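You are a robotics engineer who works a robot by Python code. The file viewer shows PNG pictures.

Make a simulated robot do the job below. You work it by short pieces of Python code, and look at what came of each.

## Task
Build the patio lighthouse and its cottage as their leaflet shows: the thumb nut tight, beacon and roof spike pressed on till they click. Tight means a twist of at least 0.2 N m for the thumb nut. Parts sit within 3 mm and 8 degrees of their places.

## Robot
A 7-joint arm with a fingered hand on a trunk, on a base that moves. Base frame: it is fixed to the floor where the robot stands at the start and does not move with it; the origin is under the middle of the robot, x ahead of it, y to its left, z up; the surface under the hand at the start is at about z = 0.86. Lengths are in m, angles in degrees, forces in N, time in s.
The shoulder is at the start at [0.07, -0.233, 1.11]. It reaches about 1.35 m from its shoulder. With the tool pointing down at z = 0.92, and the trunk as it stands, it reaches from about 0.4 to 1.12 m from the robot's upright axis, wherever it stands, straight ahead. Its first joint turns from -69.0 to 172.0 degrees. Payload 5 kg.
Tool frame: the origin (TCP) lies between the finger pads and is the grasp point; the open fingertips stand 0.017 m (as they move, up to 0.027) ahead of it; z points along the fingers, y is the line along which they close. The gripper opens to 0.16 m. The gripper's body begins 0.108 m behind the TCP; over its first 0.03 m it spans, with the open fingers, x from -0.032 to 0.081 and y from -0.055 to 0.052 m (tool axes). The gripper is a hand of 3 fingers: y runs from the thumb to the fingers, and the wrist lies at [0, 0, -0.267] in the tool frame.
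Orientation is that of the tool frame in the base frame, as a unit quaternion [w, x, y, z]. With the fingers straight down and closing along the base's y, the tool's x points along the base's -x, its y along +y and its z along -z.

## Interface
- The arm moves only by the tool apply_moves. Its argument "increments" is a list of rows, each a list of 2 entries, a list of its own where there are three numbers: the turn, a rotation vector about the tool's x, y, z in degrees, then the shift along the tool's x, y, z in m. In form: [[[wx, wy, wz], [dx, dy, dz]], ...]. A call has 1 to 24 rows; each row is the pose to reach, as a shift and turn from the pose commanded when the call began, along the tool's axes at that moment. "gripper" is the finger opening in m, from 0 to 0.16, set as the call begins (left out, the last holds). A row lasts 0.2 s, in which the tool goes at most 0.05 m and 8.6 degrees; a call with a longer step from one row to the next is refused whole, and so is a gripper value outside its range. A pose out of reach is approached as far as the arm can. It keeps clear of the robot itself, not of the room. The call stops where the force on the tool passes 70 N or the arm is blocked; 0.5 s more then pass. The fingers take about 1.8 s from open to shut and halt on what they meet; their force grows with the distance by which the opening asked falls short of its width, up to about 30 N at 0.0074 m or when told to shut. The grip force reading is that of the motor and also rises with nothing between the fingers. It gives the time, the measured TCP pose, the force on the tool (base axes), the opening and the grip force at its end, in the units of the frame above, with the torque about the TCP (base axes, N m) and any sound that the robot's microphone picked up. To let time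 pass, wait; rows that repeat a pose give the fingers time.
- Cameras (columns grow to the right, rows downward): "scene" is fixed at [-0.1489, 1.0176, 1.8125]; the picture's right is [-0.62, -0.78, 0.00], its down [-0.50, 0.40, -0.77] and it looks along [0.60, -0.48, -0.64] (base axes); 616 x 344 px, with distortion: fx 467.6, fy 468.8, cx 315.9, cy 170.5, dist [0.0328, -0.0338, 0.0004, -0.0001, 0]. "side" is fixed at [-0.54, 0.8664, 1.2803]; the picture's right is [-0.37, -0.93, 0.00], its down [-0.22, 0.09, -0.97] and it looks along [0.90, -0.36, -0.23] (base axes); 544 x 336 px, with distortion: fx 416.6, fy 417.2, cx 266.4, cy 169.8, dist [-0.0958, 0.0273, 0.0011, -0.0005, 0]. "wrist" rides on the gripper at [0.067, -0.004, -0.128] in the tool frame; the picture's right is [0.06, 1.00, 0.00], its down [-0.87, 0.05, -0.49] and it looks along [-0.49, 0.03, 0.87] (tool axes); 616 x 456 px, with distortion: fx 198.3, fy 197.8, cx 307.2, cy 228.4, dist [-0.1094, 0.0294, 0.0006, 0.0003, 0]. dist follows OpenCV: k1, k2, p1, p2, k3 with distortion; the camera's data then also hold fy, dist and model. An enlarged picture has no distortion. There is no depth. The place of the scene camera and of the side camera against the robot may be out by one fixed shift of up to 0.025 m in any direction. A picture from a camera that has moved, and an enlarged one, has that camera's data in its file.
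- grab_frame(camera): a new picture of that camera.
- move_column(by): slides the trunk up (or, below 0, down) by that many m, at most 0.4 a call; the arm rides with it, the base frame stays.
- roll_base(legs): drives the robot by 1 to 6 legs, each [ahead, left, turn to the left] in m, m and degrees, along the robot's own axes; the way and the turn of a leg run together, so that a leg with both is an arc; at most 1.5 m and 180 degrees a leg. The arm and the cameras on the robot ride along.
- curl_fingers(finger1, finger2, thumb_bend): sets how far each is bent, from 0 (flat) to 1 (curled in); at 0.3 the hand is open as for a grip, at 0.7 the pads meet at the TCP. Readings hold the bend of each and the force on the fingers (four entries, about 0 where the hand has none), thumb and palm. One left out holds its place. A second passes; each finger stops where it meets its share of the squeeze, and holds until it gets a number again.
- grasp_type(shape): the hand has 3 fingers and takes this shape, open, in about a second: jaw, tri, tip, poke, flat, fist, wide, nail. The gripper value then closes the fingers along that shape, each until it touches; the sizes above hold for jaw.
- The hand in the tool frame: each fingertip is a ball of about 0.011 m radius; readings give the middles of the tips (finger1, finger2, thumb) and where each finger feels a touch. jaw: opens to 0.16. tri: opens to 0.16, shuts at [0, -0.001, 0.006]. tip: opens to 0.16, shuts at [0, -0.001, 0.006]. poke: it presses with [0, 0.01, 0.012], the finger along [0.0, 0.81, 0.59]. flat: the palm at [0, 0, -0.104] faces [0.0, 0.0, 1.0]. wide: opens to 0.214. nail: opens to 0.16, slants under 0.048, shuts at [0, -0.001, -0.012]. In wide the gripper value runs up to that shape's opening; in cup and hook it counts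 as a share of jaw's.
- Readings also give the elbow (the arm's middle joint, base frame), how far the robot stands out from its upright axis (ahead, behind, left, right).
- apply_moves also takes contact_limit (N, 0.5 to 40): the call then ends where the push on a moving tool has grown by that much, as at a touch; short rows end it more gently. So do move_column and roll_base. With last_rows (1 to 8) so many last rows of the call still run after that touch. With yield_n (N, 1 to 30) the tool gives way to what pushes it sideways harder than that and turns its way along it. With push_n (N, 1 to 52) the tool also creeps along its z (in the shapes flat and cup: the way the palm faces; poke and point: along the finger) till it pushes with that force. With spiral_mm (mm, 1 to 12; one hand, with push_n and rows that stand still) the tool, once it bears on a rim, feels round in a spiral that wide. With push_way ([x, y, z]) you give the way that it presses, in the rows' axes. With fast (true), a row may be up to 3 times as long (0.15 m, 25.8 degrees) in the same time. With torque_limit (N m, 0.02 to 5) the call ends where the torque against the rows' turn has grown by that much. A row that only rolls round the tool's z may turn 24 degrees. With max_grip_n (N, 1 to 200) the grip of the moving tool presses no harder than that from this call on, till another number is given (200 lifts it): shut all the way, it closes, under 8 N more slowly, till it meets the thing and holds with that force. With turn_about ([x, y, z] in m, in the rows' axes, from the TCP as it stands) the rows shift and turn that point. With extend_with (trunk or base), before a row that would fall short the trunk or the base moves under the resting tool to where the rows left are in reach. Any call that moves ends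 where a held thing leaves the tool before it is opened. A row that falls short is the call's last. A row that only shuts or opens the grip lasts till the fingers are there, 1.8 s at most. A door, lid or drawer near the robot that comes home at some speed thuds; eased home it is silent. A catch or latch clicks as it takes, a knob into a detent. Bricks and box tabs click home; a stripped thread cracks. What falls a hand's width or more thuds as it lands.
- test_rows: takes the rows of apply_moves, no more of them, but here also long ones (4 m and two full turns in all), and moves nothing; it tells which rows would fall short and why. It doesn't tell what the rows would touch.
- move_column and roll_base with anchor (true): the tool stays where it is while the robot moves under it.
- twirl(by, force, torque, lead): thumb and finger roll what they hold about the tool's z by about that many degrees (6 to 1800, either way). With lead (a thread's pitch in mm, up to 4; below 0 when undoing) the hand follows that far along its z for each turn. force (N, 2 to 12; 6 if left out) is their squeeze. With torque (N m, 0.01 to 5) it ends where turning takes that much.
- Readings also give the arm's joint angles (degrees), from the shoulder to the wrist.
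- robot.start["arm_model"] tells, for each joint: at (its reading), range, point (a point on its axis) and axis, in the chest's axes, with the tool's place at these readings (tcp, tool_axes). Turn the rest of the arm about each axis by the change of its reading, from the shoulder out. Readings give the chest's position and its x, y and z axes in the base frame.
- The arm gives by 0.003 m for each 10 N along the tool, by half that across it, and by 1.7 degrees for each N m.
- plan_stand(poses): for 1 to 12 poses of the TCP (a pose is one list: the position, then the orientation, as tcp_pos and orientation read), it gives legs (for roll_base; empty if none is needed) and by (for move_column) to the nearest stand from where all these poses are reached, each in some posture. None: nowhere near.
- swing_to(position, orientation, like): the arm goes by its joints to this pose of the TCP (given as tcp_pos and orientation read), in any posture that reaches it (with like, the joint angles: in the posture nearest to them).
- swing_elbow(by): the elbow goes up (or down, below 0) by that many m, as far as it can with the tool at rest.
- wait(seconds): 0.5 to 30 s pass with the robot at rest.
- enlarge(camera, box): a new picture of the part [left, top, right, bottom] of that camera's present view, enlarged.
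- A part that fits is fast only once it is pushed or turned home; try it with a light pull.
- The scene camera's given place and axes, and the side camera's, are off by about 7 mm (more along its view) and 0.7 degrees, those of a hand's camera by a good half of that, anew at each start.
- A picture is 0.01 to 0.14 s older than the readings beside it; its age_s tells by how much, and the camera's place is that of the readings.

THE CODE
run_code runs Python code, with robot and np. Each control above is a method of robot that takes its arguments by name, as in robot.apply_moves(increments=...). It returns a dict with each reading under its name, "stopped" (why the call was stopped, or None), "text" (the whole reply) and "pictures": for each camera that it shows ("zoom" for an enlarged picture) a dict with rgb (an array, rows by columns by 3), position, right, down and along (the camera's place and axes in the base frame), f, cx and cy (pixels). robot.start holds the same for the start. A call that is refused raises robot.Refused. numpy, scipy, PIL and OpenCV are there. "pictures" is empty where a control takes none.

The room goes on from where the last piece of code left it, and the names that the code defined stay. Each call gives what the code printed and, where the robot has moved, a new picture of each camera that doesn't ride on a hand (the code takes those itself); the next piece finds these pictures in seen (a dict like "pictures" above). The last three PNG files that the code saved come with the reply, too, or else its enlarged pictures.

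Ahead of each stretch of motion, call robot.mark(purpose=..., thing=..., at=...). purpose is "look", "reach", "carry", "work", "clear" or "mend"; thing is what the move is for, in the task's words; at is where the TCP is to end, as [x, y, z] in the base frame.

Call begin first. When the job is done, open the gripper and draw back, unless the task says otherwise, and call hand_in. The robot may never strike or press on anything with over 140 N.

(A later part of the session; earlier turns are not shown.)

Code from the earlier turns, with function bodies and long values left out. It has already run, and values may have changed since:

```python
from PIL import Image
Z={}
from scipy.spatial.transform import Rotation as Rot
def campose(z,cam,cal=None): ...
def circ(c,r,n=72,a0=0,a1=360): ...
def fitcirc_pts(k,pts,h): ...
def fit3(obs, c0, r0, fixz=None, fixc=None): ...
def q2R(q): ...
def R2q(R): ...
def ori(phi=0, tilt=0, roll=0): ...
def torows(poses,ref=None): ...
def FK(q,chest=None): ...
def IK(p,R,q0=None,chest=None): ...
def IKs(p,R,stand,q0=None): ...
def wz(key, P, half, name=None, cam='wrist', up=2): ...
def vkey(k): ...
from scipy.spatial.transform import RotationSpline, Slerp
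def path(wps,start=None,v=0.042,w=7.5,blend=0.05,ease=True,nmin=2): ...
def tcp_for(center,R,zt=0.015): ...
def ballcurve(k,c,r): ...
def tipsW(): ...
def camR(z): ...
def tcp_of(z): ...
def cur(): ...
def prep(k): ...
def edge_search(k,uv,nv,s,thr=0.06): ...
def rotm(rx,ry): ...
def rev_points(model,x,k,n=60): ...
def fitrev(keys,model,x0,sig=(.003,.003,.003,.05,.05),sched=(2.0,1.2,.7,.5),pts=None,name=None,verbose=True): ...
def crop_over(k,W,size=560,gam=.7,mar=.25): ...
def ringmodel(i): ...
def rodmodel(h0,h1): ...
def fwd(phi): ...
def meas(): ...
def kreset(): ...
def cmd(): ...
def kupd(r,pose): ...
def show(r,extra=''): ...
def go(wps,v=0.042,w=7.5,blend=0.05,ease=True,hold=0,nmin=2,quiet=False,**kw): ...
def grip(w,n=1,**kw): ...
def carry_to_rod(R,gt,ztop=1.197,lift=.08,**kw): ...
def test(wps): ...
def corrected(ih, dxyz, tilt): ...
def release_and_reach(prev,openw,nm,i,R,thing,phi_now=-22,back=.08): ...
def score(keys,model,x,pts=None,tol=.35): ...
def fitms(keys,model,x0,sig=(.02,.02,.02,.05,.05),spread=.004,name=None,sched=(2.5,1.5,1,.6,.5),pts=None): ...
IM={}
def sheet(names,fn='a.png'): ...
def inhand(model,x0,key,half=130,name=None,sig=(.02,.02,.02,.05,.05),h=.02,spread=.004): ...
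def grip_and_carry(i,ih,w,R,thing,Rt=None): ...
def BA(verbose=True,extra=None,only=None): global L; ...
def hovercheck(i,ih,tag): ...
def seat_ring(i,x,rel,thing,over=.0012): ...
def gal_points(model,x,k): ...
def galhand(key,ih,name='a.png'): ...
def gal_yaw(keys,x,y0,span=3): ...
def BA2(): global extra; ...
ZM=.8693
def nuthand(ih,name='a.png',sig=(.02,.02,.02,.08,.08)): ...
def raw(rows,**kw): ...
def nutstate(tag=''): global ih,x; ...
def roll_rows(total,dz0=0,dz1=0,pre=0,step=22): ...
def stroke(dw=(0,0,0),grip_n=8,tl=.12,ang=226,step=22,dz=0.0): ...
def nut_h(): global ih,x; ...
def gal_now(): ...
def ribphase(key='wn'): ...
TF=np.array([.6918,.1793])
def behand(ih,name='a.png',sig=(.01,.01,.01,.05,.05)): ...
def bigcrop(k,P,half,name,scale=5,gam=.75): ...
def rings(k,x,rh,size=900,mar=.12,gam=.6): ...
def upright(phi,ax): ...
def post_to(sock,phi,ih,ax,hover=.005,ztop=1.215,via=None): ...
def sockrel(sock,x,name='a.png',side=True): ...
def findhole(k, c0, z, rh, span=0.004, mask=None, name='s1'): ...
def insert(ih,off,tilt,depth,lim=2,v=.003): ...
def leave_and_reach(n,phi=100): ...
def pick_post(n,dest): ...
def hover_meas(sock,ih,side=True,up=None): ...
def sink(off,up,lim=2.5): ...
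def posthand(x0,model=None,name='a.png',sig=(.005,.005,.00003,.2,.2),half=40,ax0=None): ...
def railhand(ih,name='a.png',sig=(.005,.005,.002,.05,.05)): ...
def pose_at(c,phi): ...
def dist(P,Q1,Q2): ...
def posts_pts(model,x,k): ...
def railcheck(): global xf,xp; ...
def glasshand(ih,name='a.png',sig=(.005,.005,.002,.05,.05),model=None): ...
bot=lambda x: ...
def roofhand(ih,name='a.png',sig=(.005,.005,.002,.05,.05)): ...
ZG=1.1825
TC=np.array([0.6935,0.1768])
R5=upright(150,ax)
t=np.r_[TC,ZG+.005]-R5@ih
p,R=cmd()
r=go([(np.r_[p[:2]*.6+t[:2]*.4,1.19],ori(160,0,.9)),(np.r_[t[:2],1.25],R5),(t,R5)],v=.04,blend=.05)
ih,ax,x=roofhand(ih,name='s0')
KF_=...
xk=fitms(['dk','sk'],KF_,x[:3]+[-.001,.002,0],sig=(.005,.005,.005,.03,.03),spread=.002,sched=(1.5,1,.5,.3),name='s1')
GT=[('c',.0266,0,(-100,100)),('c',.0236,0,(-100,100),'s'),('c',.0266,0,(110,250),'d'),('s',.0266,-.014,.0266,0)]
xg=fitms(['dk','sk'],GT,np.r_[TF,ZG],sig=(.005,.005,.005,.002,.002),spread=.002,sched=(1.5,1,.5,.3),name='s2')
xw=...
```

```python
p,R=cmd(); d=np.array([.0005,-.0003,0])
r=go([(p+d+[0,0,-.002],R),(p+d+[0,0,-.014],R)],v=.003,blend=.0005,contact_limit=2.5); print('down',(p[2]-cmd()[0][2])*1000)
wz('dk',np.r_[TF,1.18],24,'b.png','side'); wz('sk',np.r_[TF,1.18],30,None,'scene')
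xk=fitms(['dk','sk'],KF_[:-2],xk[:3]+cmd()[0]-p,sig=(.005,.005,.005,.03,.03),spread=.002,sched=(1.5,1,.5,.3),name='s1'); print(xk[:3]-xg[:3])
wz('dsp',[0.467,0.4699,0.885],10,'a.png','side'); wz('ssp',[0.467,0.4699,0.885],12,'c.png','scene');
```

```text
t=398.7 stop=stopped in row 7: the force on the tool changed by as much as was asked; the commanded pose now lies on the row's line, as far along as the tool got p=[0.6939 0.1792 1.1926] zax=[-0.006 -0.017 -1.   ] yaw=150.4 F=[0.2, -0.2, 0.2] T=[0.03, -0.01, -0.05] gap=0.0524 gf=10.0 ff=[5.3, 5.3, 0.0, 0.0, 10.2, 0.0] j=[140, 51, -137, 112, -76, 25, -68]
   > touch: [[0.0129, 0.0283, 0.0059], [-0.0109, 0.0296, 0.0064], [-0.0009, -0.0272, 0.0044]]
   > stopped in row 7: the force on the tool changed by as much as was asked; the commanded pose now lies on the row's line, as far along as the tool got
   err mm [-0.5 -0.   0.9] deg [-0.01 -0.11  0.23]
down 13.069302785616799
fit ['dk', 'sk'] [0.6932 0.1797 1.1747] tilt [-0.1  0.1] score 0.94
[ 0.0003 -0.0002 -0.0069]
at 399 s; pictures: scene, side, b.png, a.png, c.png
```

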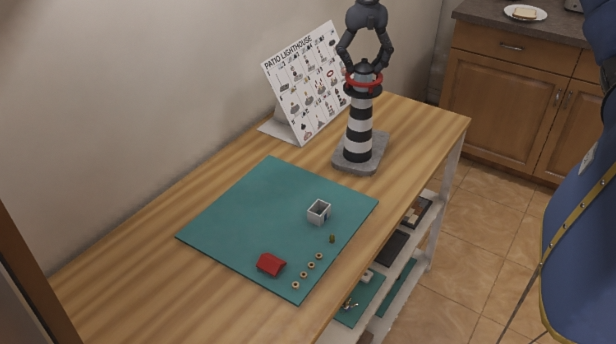

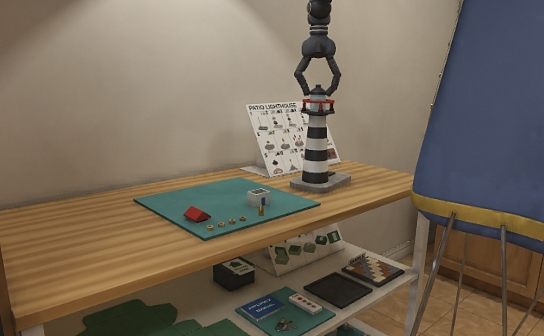

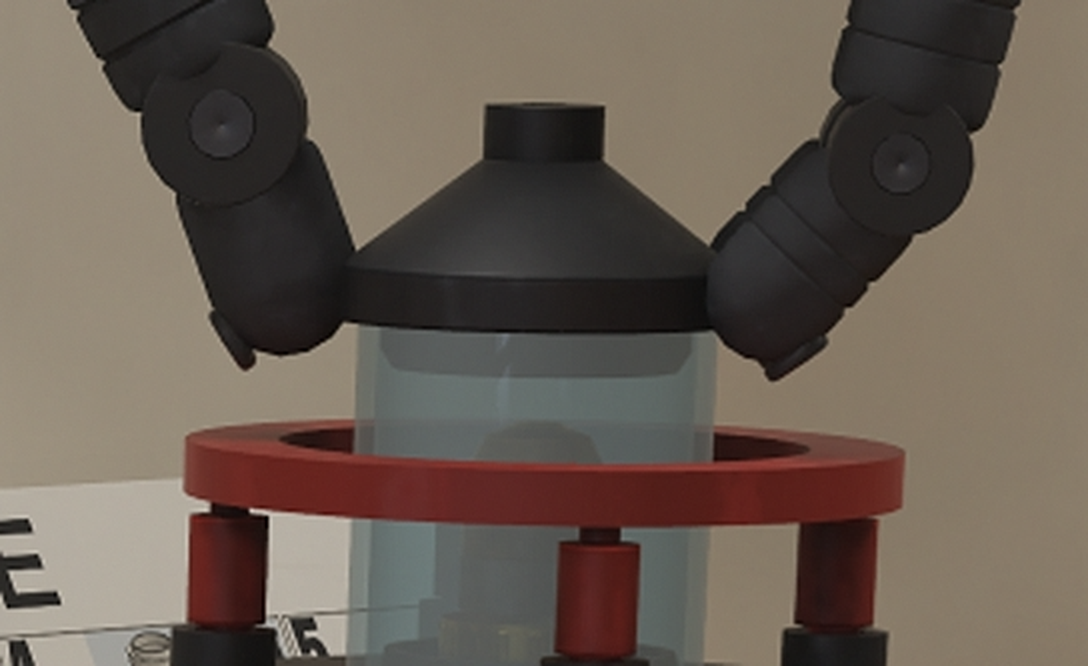

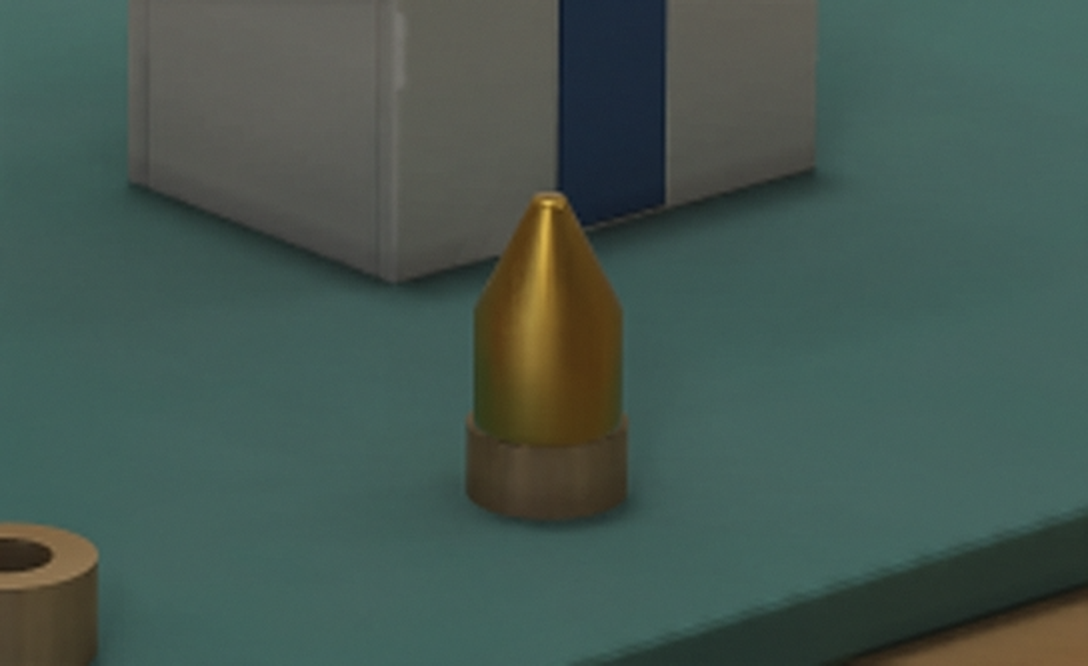

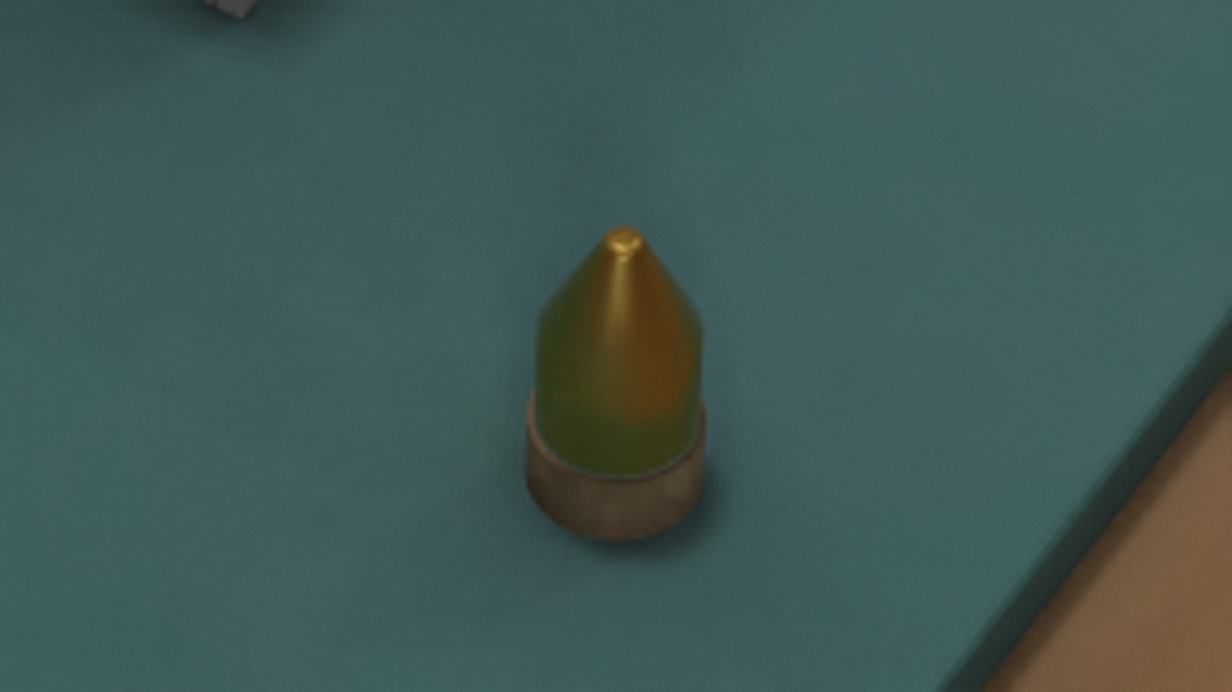

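```python
SPM=[('s',.0075,.0005,.0075,.007),('c',.0075,0,'near'),('s',.0069,.008,.0069,.0172),('s',.0069,.0175,.0016,.0285)]
xs=fitms(['dsp','ssp'],SPM,np.array([0.467,0.4699,ZM]),sig=(.003,.003,.001,.0001,.0001),spread=.001,sched=(1,.5,.3))
Image.fromarray(np.hstack([rings(k,xs,[(.0075,0),(.0075,.0074),(.0069,.0076),(.0069,.0175),(.0016,.0285),(.001,.0291)],size=700) for k in ['dsp','ssp']])).save('a.png')
XK=xk.copy()
p,R=cmd(); robot.mark(purpose='clear',thing='black roof',at=[float(a) for a in p+[0,0,.05]])
grip(.066)
AXP=np.array([.02,.045,-1.]); AXP/=np.linalg.norm(AXP); Rs=upright(105,AXP); WS=np.array([.0092,.0003,.021]); t=xs[:3]+[.0015,-.0013,0]-Rs@WS
robot.mark(purpose='reach',thing='spike',at=[float(a) for a in t]); p,R=cmd()
r=go([(p+[0,0,.06],R),(np.r_[p[:2]*.5+t[:2]*.5,1.22],ori(130))],blend=.06,ease=False) if False else None
r=go([(p+[0,0,.06],R),(np.r_[p[:2]*.5+t[:2]*.5,1.22],ori(130)),(t+[0,0,.10],Rs),(t+[0,0,.035],Rs)],blend=.055)
wz('wp',xs[:3]+[0,0,.014],40,'b.png'); wz('dt',np.r_[TF,1.175],26,'c.png','side');
```

```text
fit ['dsp', 'ssp'] [0.4671 0.4697 0.8692] tilt [0. 0.] score 1.0
t=400.1 stop=None p=[0.6957 0.1793 1.1925] zax=[-0.006 -0.018 -1.   ] yaw=150.4 F=[-0.23, -0.07, 0.54] T=[0.01, 0.03, 0.02] gap=0.0653 gf=0.1 ff=[0.1, 0.0, 0.1, 0.0, 0.0, 0.0] j=[140, 50, -137, 112, -76, 25, -68]
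t=403.9 stop=None p=[0.4674 0.4803 0.9251] zax=[-0.036 -0.035 -0.999] yaw=104.7 F=[-0.5, 0.1, 0.3] T=[0.02, 0.02, 0.01] gap=0.0654 gf=0.1 ff=[0.0, 0.0, 0.0, 0.0, 0.0, 0.1] j=[107, 20, -123, 115, -60, 7, 16]
   err mm [0.1 1.6 0.1] deg [-0.12 -0.05 -0.11]
at 404 s; pictures: scene, side, a.png, b.png, c.png
```

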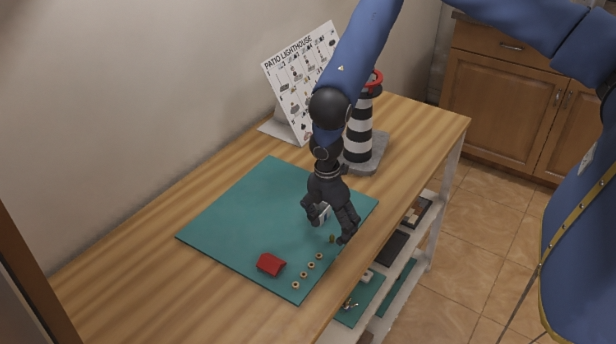

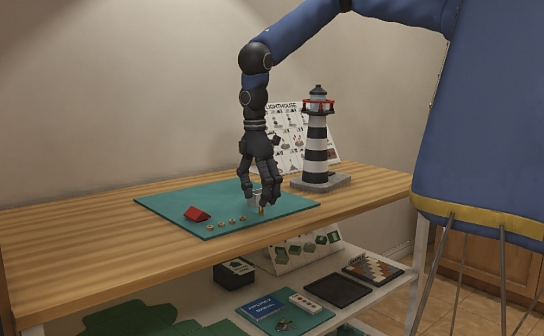

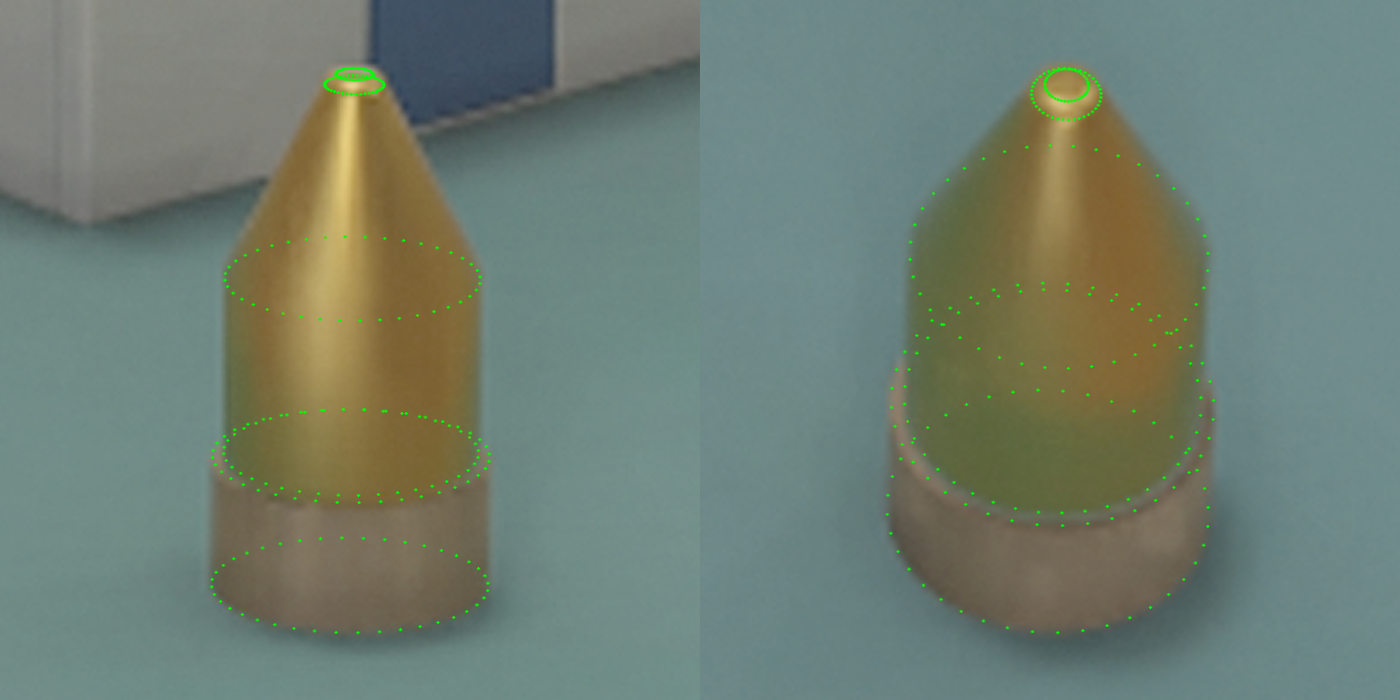

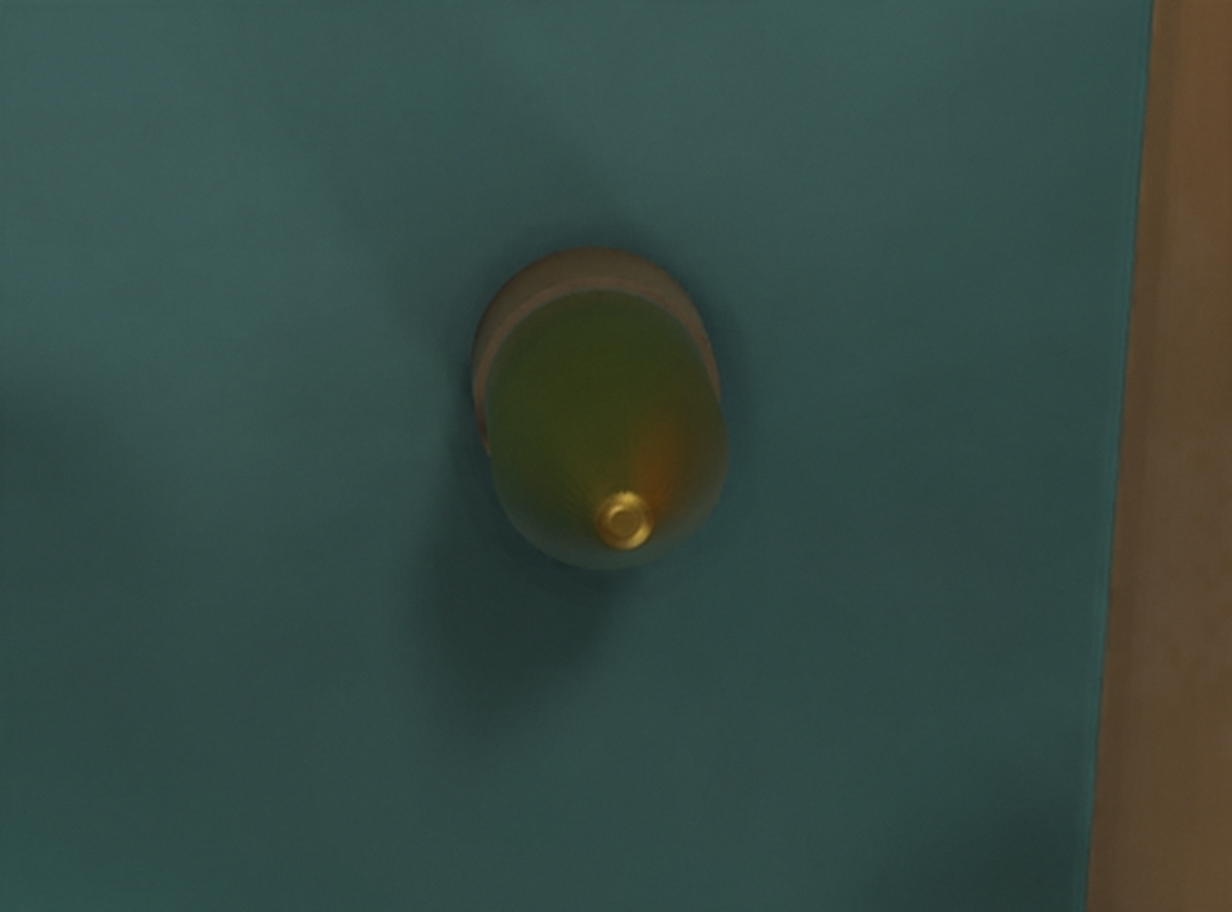

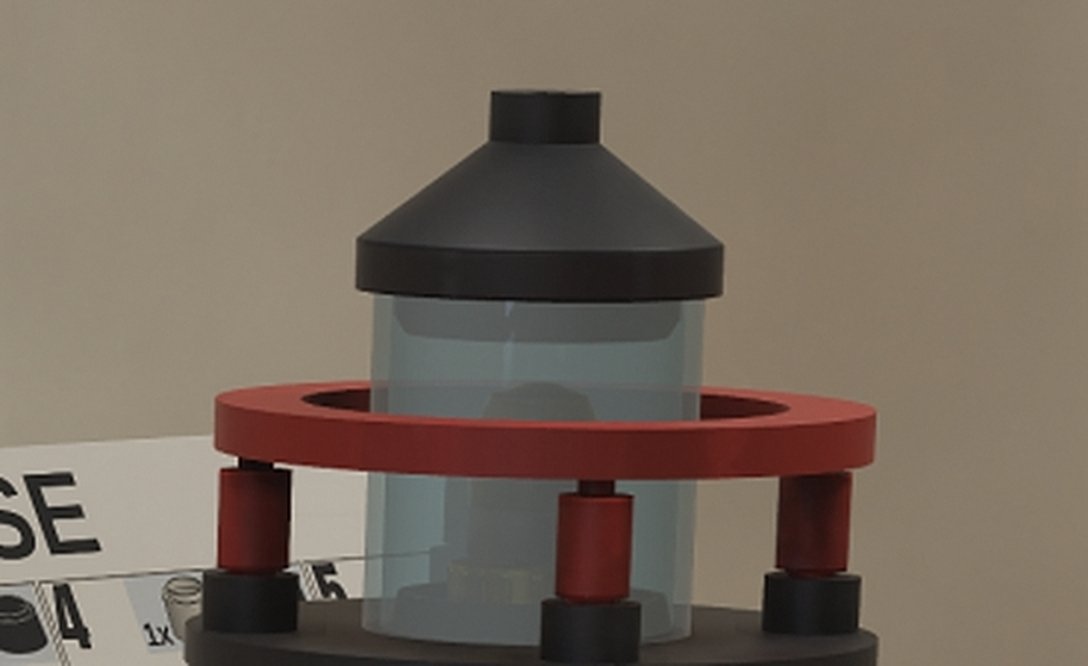

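```python
SPH=[('c',.0075,0,(-75,75)),('c',.0069,.0072,(-75,75)),('c',.0069,.0177,(95,265)),('c',.0016,.0285,(0,340))]
p,R=cur(); x=fitms(['wp'],SPH,np.r_[xs[:2]+[.0015,-.0013],ZM-.0003]+p-cmd()[0],sig=(.005,.005,.00003,.0001,.0001),spread=.002,sched=(1.5,1,.5,.3),name='s0')
ih=R.T@(x[:3]-p); print(ih); pc,Rc=cmd(); pg=pc+Rc@(ih-WS)
r=go([(np.r_[pg[:2],pc[2]-.01],Rc),(pg,Rc)],v=.009,blend=.005,gripper=.019)
ih,ax,x=posthand(WS,SPH,name='s1',sig=(.005,.005,.00003,.0001,.0001)); sheet(['s0','s1']); Image.fromarray(Z['wp']['rgb']).resize((1232,912),Image.LANCZOS).save('b.png')
wz('dsp',[0.467,0.4699,0.885],14,'c.png','side'); print(r['fingertips'])
```

```text
fit ['wp'] [0.4681 0.4684 0.869 ] tilt [-0. -0.] score 1.0
[0.0096 0.0001 0.0564]
t=405.6 stop=None p=[0.4668 0.4774 0.8887] zax=[-0.037 -0.035 -0.999] yaw=104.7 F=[-0.3, -0.4, 0.3] T=[0.02, 0.0, -0.01] gap=0.0184 gf=0.2 ff=[0.1, 0.0, 0.0, 0.0, 0.0, 0.1] j=[105, 20, -125, 114, -58, 4, 16]
   err mm [ 0.2 -0.4 -0.5] deg [-0.04 -0.   -0.05]
score 0.7 bottom in tool [0.0079 0.0013 0.021 ] axis in tool [ 0.0244  0.0458 -0.9986] tilt [-0. -0.]
[[0.0152, 0.0186, 0.0062], [-0.0154, 0.0184, 0.0062], [-0.0002, -0.0176, 0.0049]]
at 406 s; pictures: scene, side, a.png, b.png, c.png
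```

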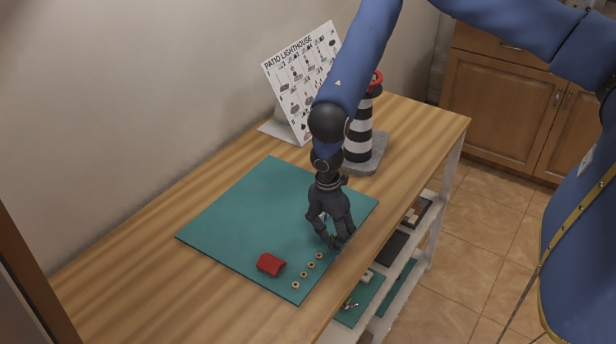

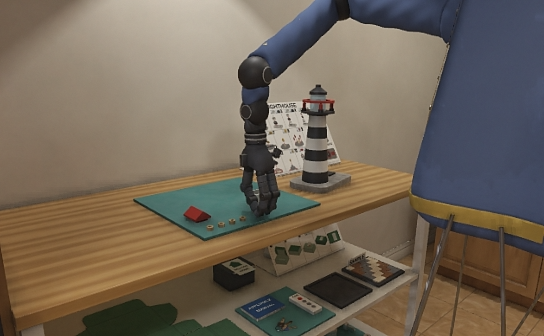

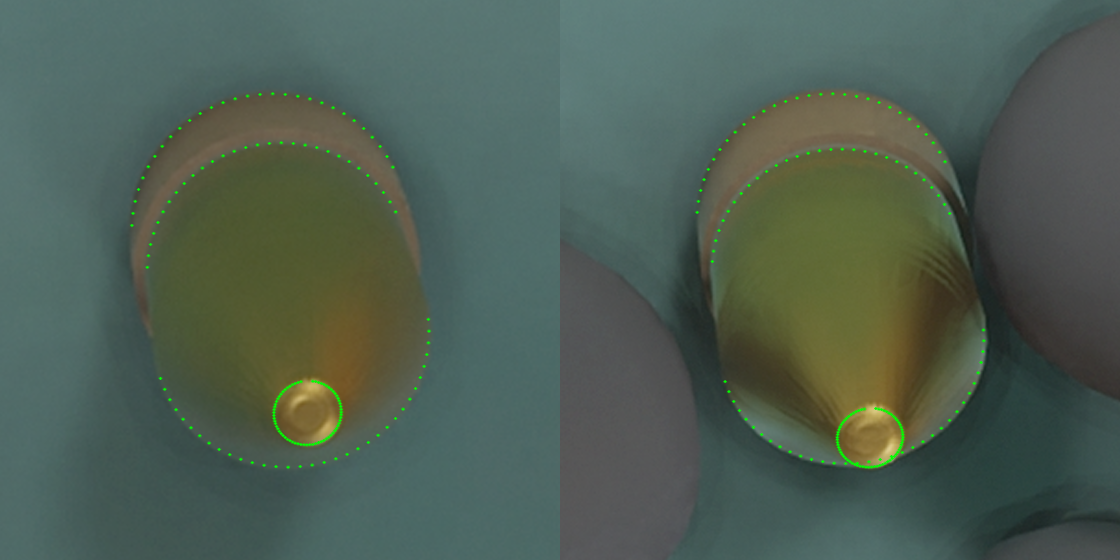

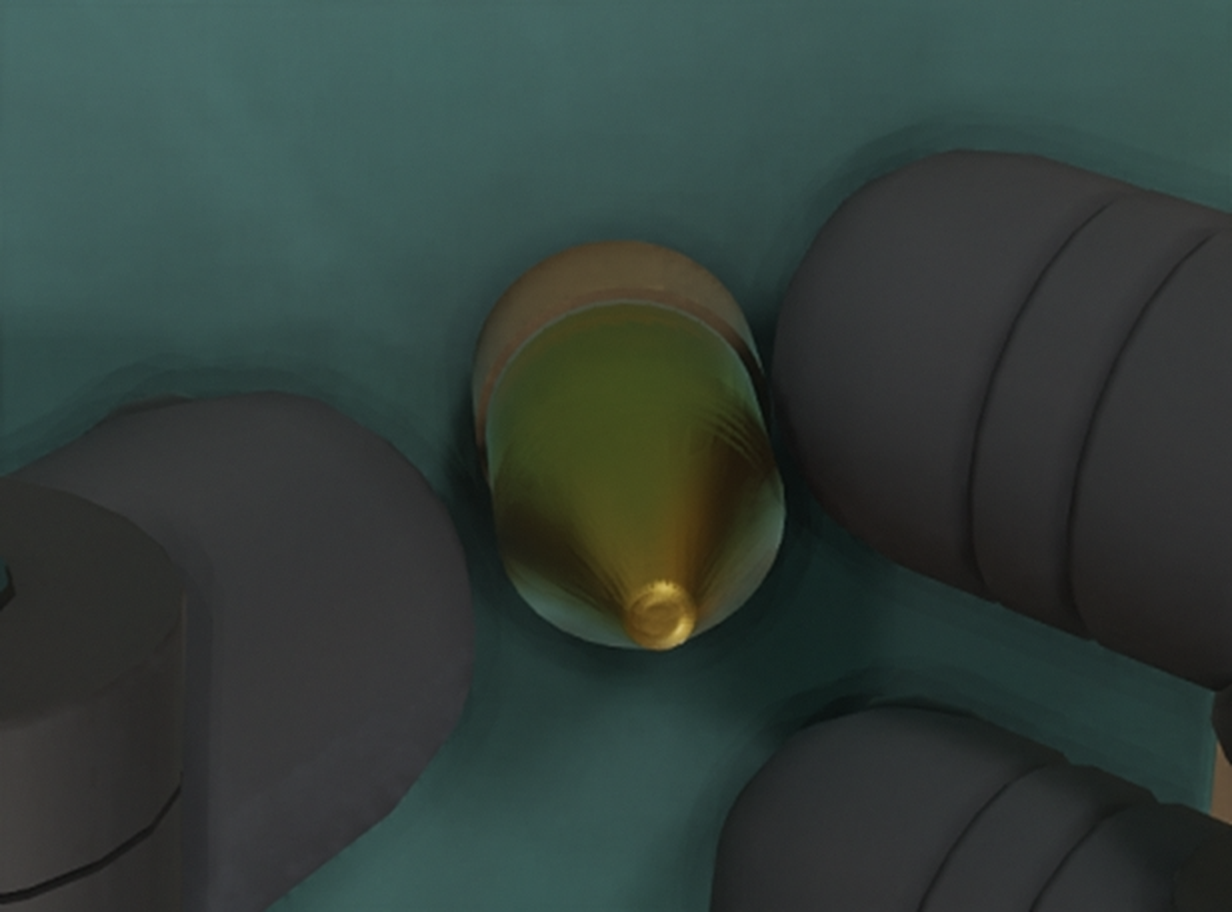

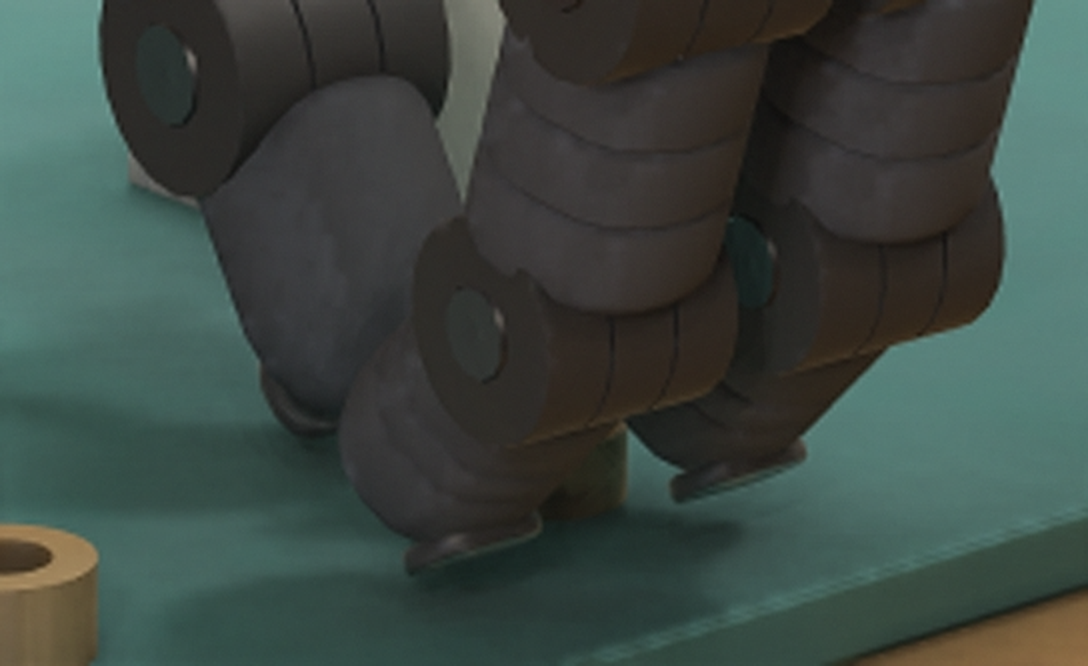

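```python
r=grip(0.0,n=2,max_grip_n=6); print(r['fingertips'])
robot.mark(purpose='carry',thing='spike',at=[float(TC[0]),float(TC[1]),1.227])
p,R=cmd(); r=go([(p+[0,0,.04],R)],v=.012); print(r['fingertips'])
p,R=cur(); wz('wp',p+R@[.008,.001,.008],40,'a.png'); wz('dsp',p+R@[.008,.001,.015],14,'c.png','side');
```

```text
t=406.9 stop=None p=[0.4669 0.4774 0.8888] zax=[-0.037 -0.035 -0.999] yaw=104.7 F=[0.01, 0.08, 0.41] T=[0.01, 0.0, -0.01] gap=0.0028 gf=6.6 ff=[4.9, 0.0, 0.1, 0.0, 5.1, 0.0] j=[105, 20, -125, 114, -58, 4, 16]
   > touch: [[0.0122, 0.0076, 0.0066], -, [0.0046, -0.0041, 0.0059]]
[[0.0157, 0.0159, 0.0072], [-0.0155, 0.007, 0.0056], [-0.0001, -0.0124, 0.005]]
t=408.5 stop=None p=[0.4677 0.4777 0.9286] zax=[-0.036 -0.033 -0.999] yaw=104.7 F=[-0.1, -0.2, 0.3] T=[0.02, -0.02, -0.02] gap=0.0032 gf=5.8 ff=[5.2, 0.0, 0.0, 0.1, 5.3, 0.1] j=[108, 20, -123, 115, -60, 7, 17]
   > touch: [[0.0117, 0.0081, 0.0068], -, [0.0042, -0.0022, 0.0061]]
   err mm [ 0.3 -0.  -0.2] deg [ 0.01 -0.02 -0.02]
[[0.0157, 0.0159, 0.0072], [-0.0155, 0.007, 0.0056], [-0.0001, -0.0124, 0.005]]
at 409 s; pictures: scene, side, a.png, c.png
```

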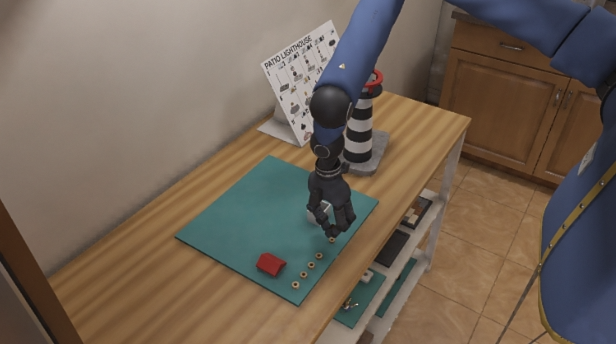

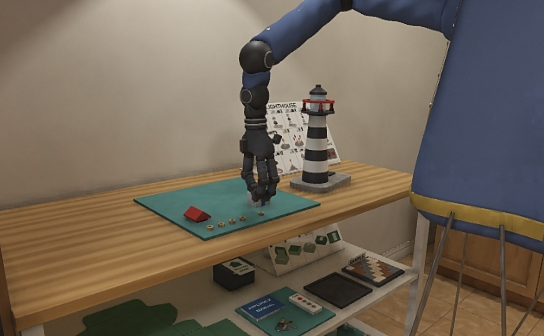

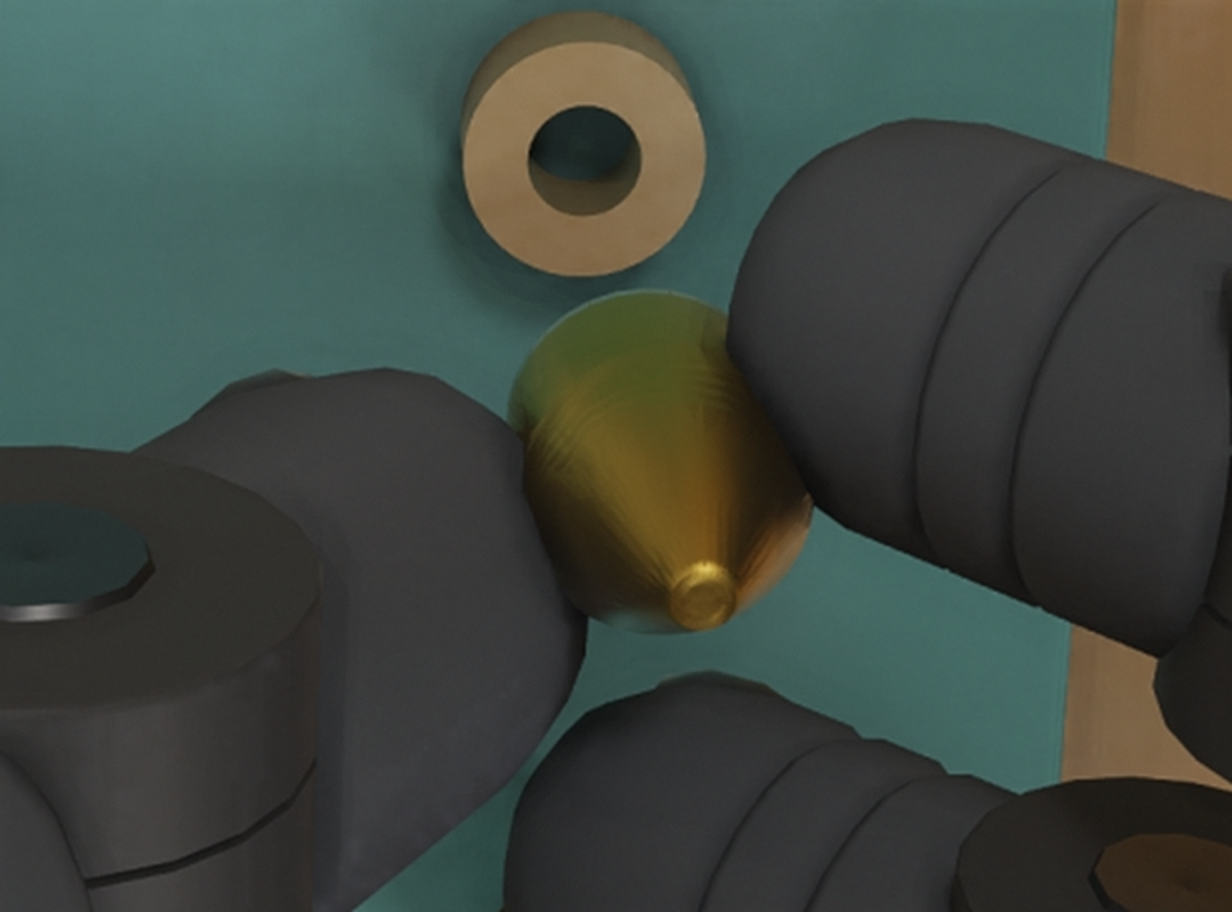

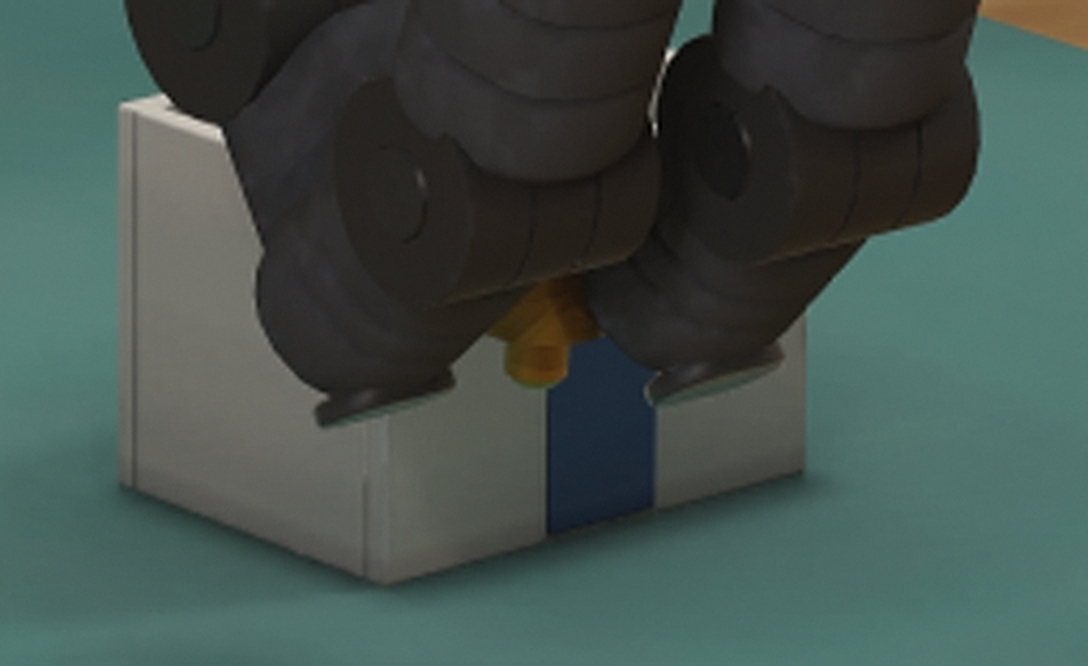

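```python
SPW=[('c',.0069,.0072,(-25,85)),('c',.0069,.0177,(-150,-100)),('c',.0069,.0177,(150,185)),('c',.0016,.0285,(0,340))]
ih,ax,x=posthand(np.array([.008,.0013,.0205]),SPW,name='s0',ax0=np.array([.024,.07,-1]))
Image.fromarray(rings('wp',x,[(.003,.001),(.0069,.0072),(.0069,.0177),(.0016,.0285)])).save('a.png')
```

```text
score 0.82 bottom in tool [0.0073 0.0017 0.0205] axis in tool [ 0.0547  0.0926 -0.9942] tilt [ 2.5 -2.3]
at 409 s; pictures: a.png
```

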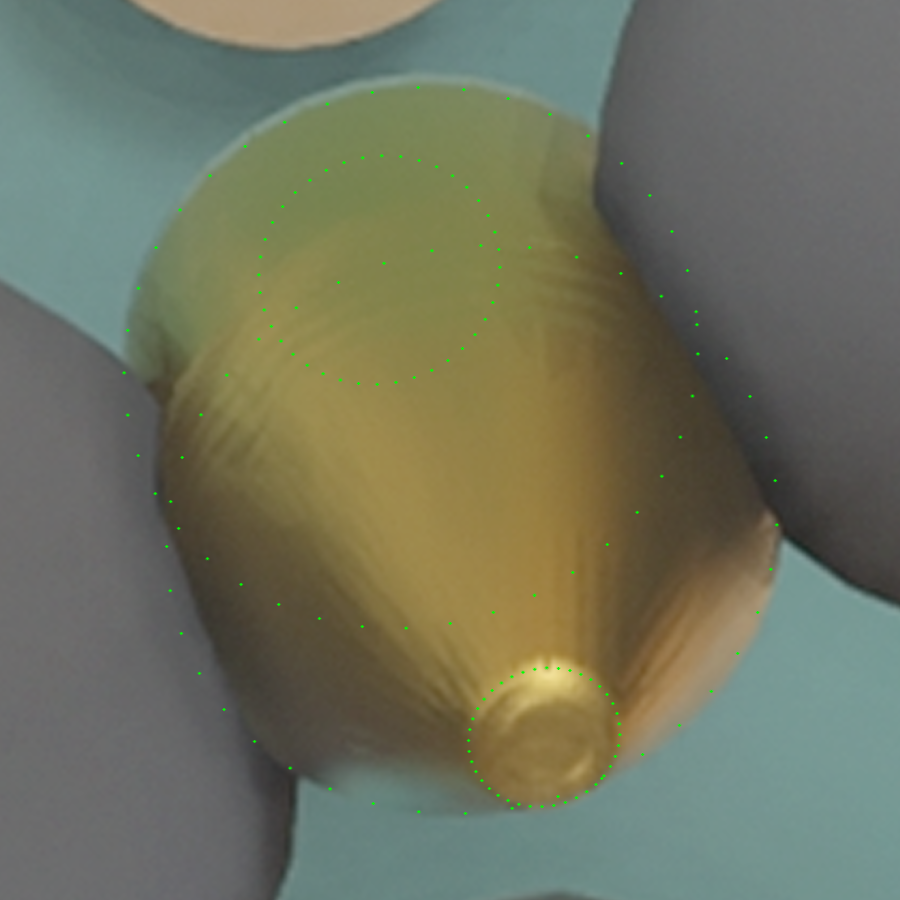

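```python
ZK=XK[2]+.039; KC=np.array([0.6942,0.1772]); ax0=np.array([.045,.09,-1]); ax0/=np.linalg.norm(ax0)
R5=upright(100,ax0); t=np.r_[KC,ZK+.004]-R5@ih; p,R=cmd()
r=go([(np.r_[p[:2]*.7+t[:2]*.3,1.21],Slerp([0,1],Rot.from_matrix([R,R5]))(.6).as_matrix()),(np.r_[t[:2],1.285],R5),(t,R5)],v=.04,blend=.05)
ih,ax,x=posthand(ih,SPW,name='s0',ax0=ax0); Image.fromarray(Z['wp']['rgb']).resize((1232,912),Image.LANCZOS).save('a.png')
wz('dk',np.r_[XK[:2],ZK+.003],14,'b.png','side'); wz('sk',np.r_[XK[:2],ZK+.003],16,'c.png','scene');
```

```text
t=412.6 stop=None p=[0.6969 0.1847 1.2379] zax=[-0.083 -0.057 -0.995] yaw=99.9 F=[0.4, 0.7, -0.1] T=[0.01, 0.01, 0.01] gap=0.0023 gf=6.1 ff=[4.9, 0.1, 0.0, 0.0, 4.8, 0.0] j=[144, 44, -142, 107, -76, 35, -22]
   > touch: [[0.011, 0.0082, 0.0057], -, [0.0045, -0.0038, 0.0062]]
   err mm [ 0.4 -0.9  0.2] deg [0.06 0.05 0.01]
score 0.7 bottom in tool [0.0083 0.0022 0.0206] axis in tool [ 0.0069  0.0135 -0.9999] tilt [-2.8  4.1]
at 413 s; pictures: scene, side, a.png, b.png, c.png
```

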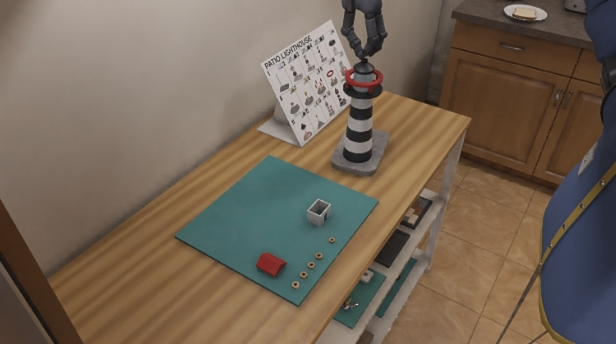

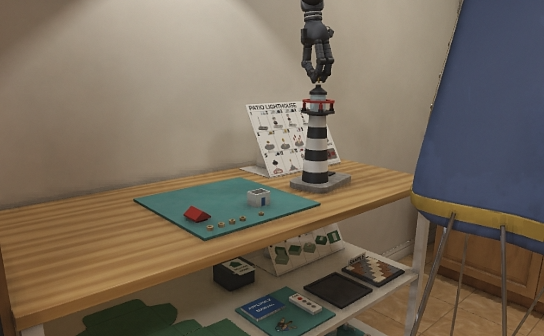

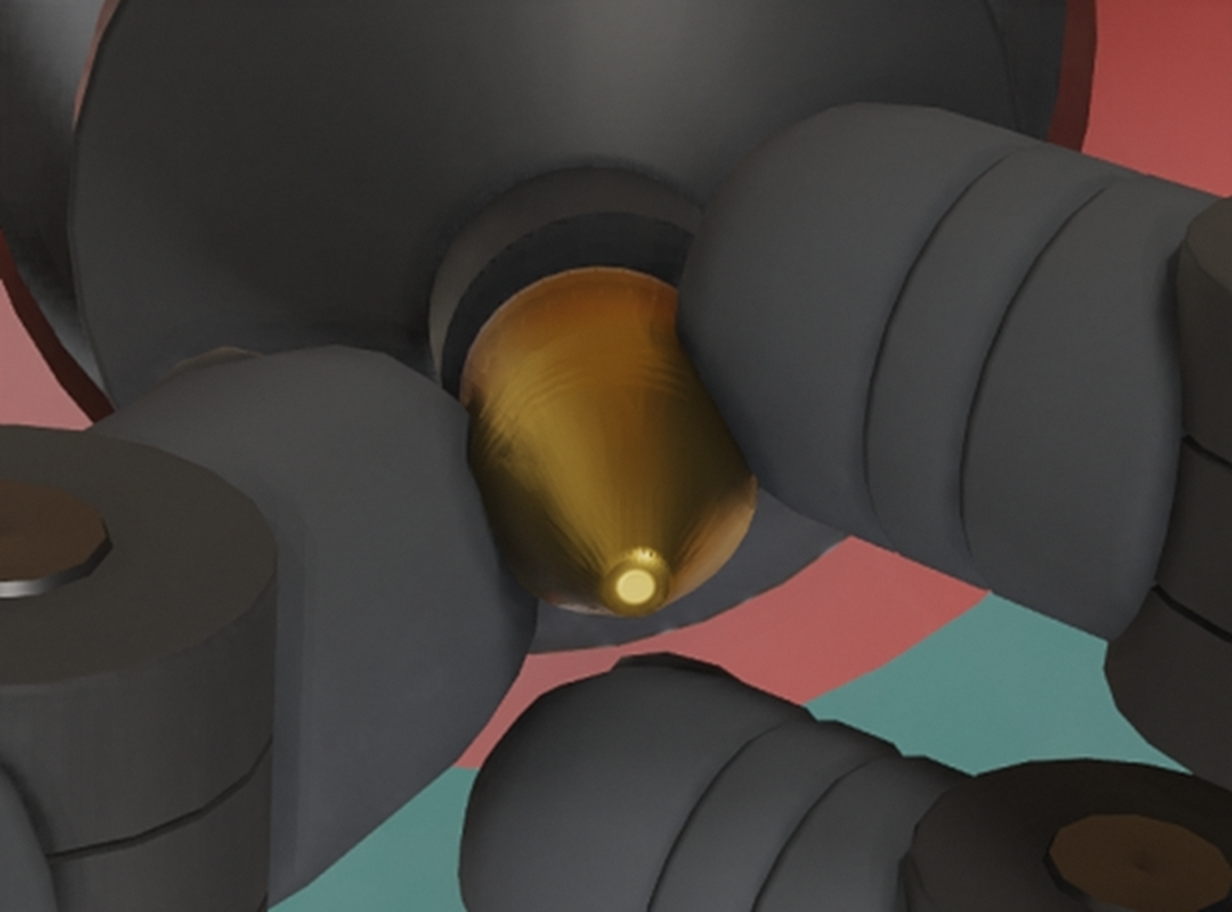

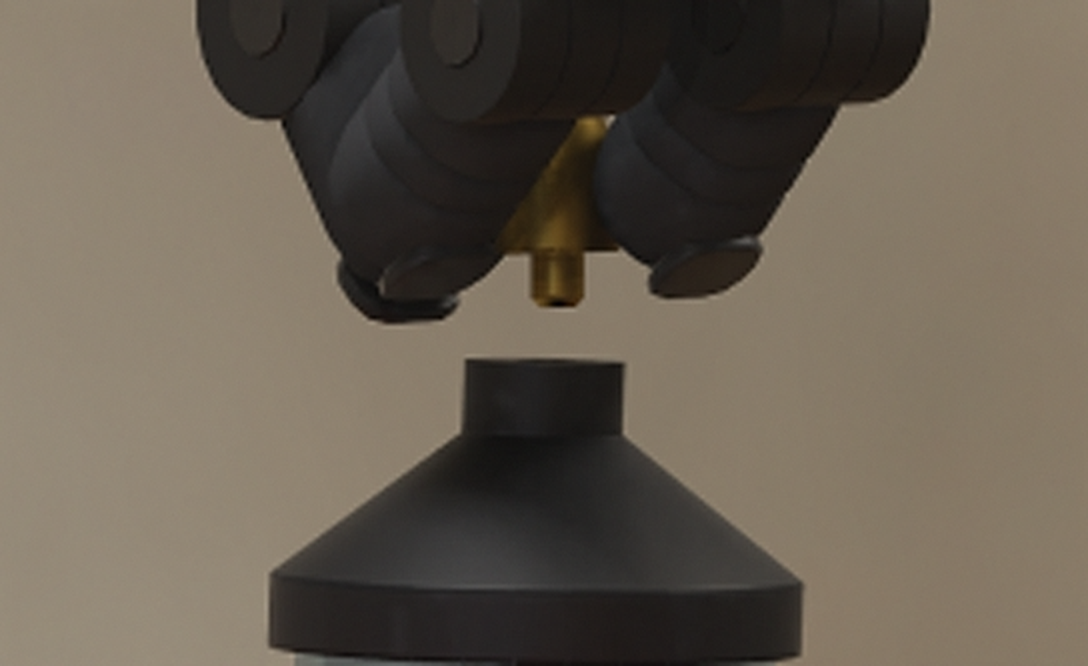

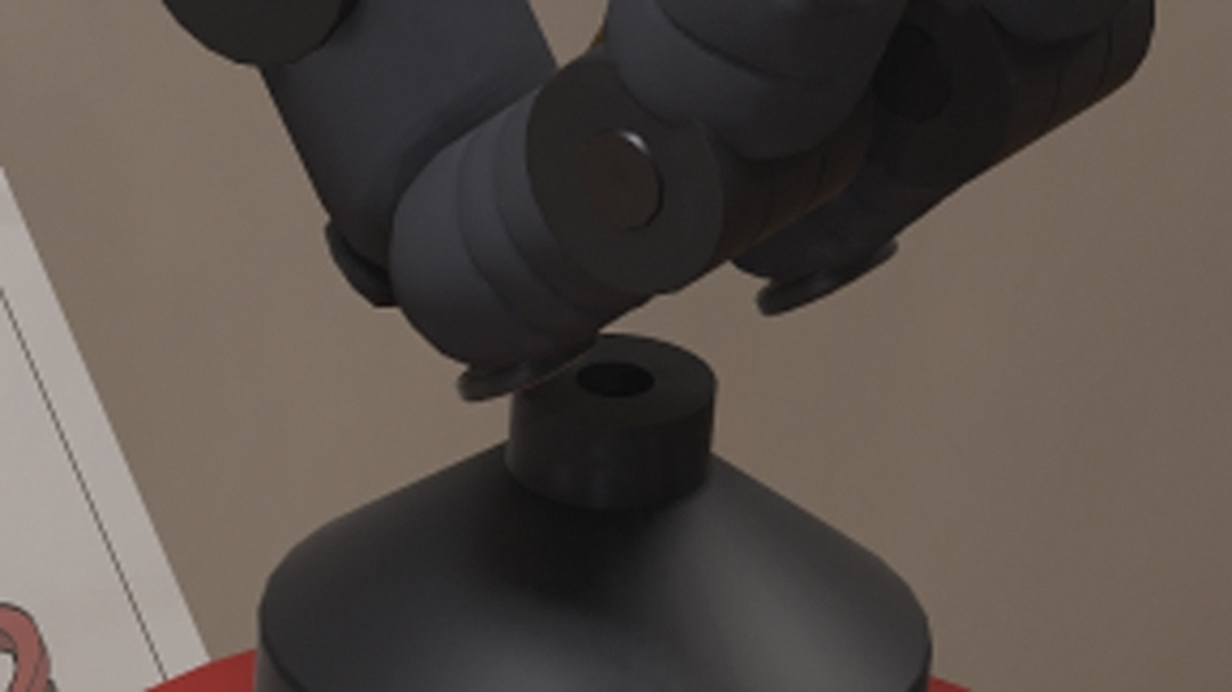

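```python
p,R=cur(); aw=R@np.array([.019,.053,-.998]); 
x=fitms(['wp'],SPW,np.r_[p+R@np.array([.008,.0015,.0205]),-aw[1],aw[0]],sig=(.005,.005,.00003,.003,.003),spread=.0012,sched=(1.2,.7,.4,.25),name='s0')
gold=lambda im:(im[...,0]>1.35*im[...,2]+6)
xs=findhole('wp',x[:3],x[2]-.0053,[(.0089,0),(.0089,-.008)],mask=gold)
pin=x[:3]+rotm(*x[3:])@[0,0,.0011]; off=pin-xs; sheet(['s0','s1'])
cp,_=campose(Z['dk'],'side'); uu=(xs-cp); uu[2]=0; uu/=np.linalg.norm(uu); l=np.array([-uu[1],uu[0],0])
print(off*1000,'left',off@l*1000,'away',off@uu*1000,uu)
```

```text
fit ['wp'] [0.6946 0.1739 1.2176] tilt [-1.8  1.9] score 0.99
[ 2.5371 -3.0163  6.3989] left -1.3957745132826527 away 3.686021175994339 [ 0.873  -0.4877  0.    ]
at 413 s; pictures: a.png
```

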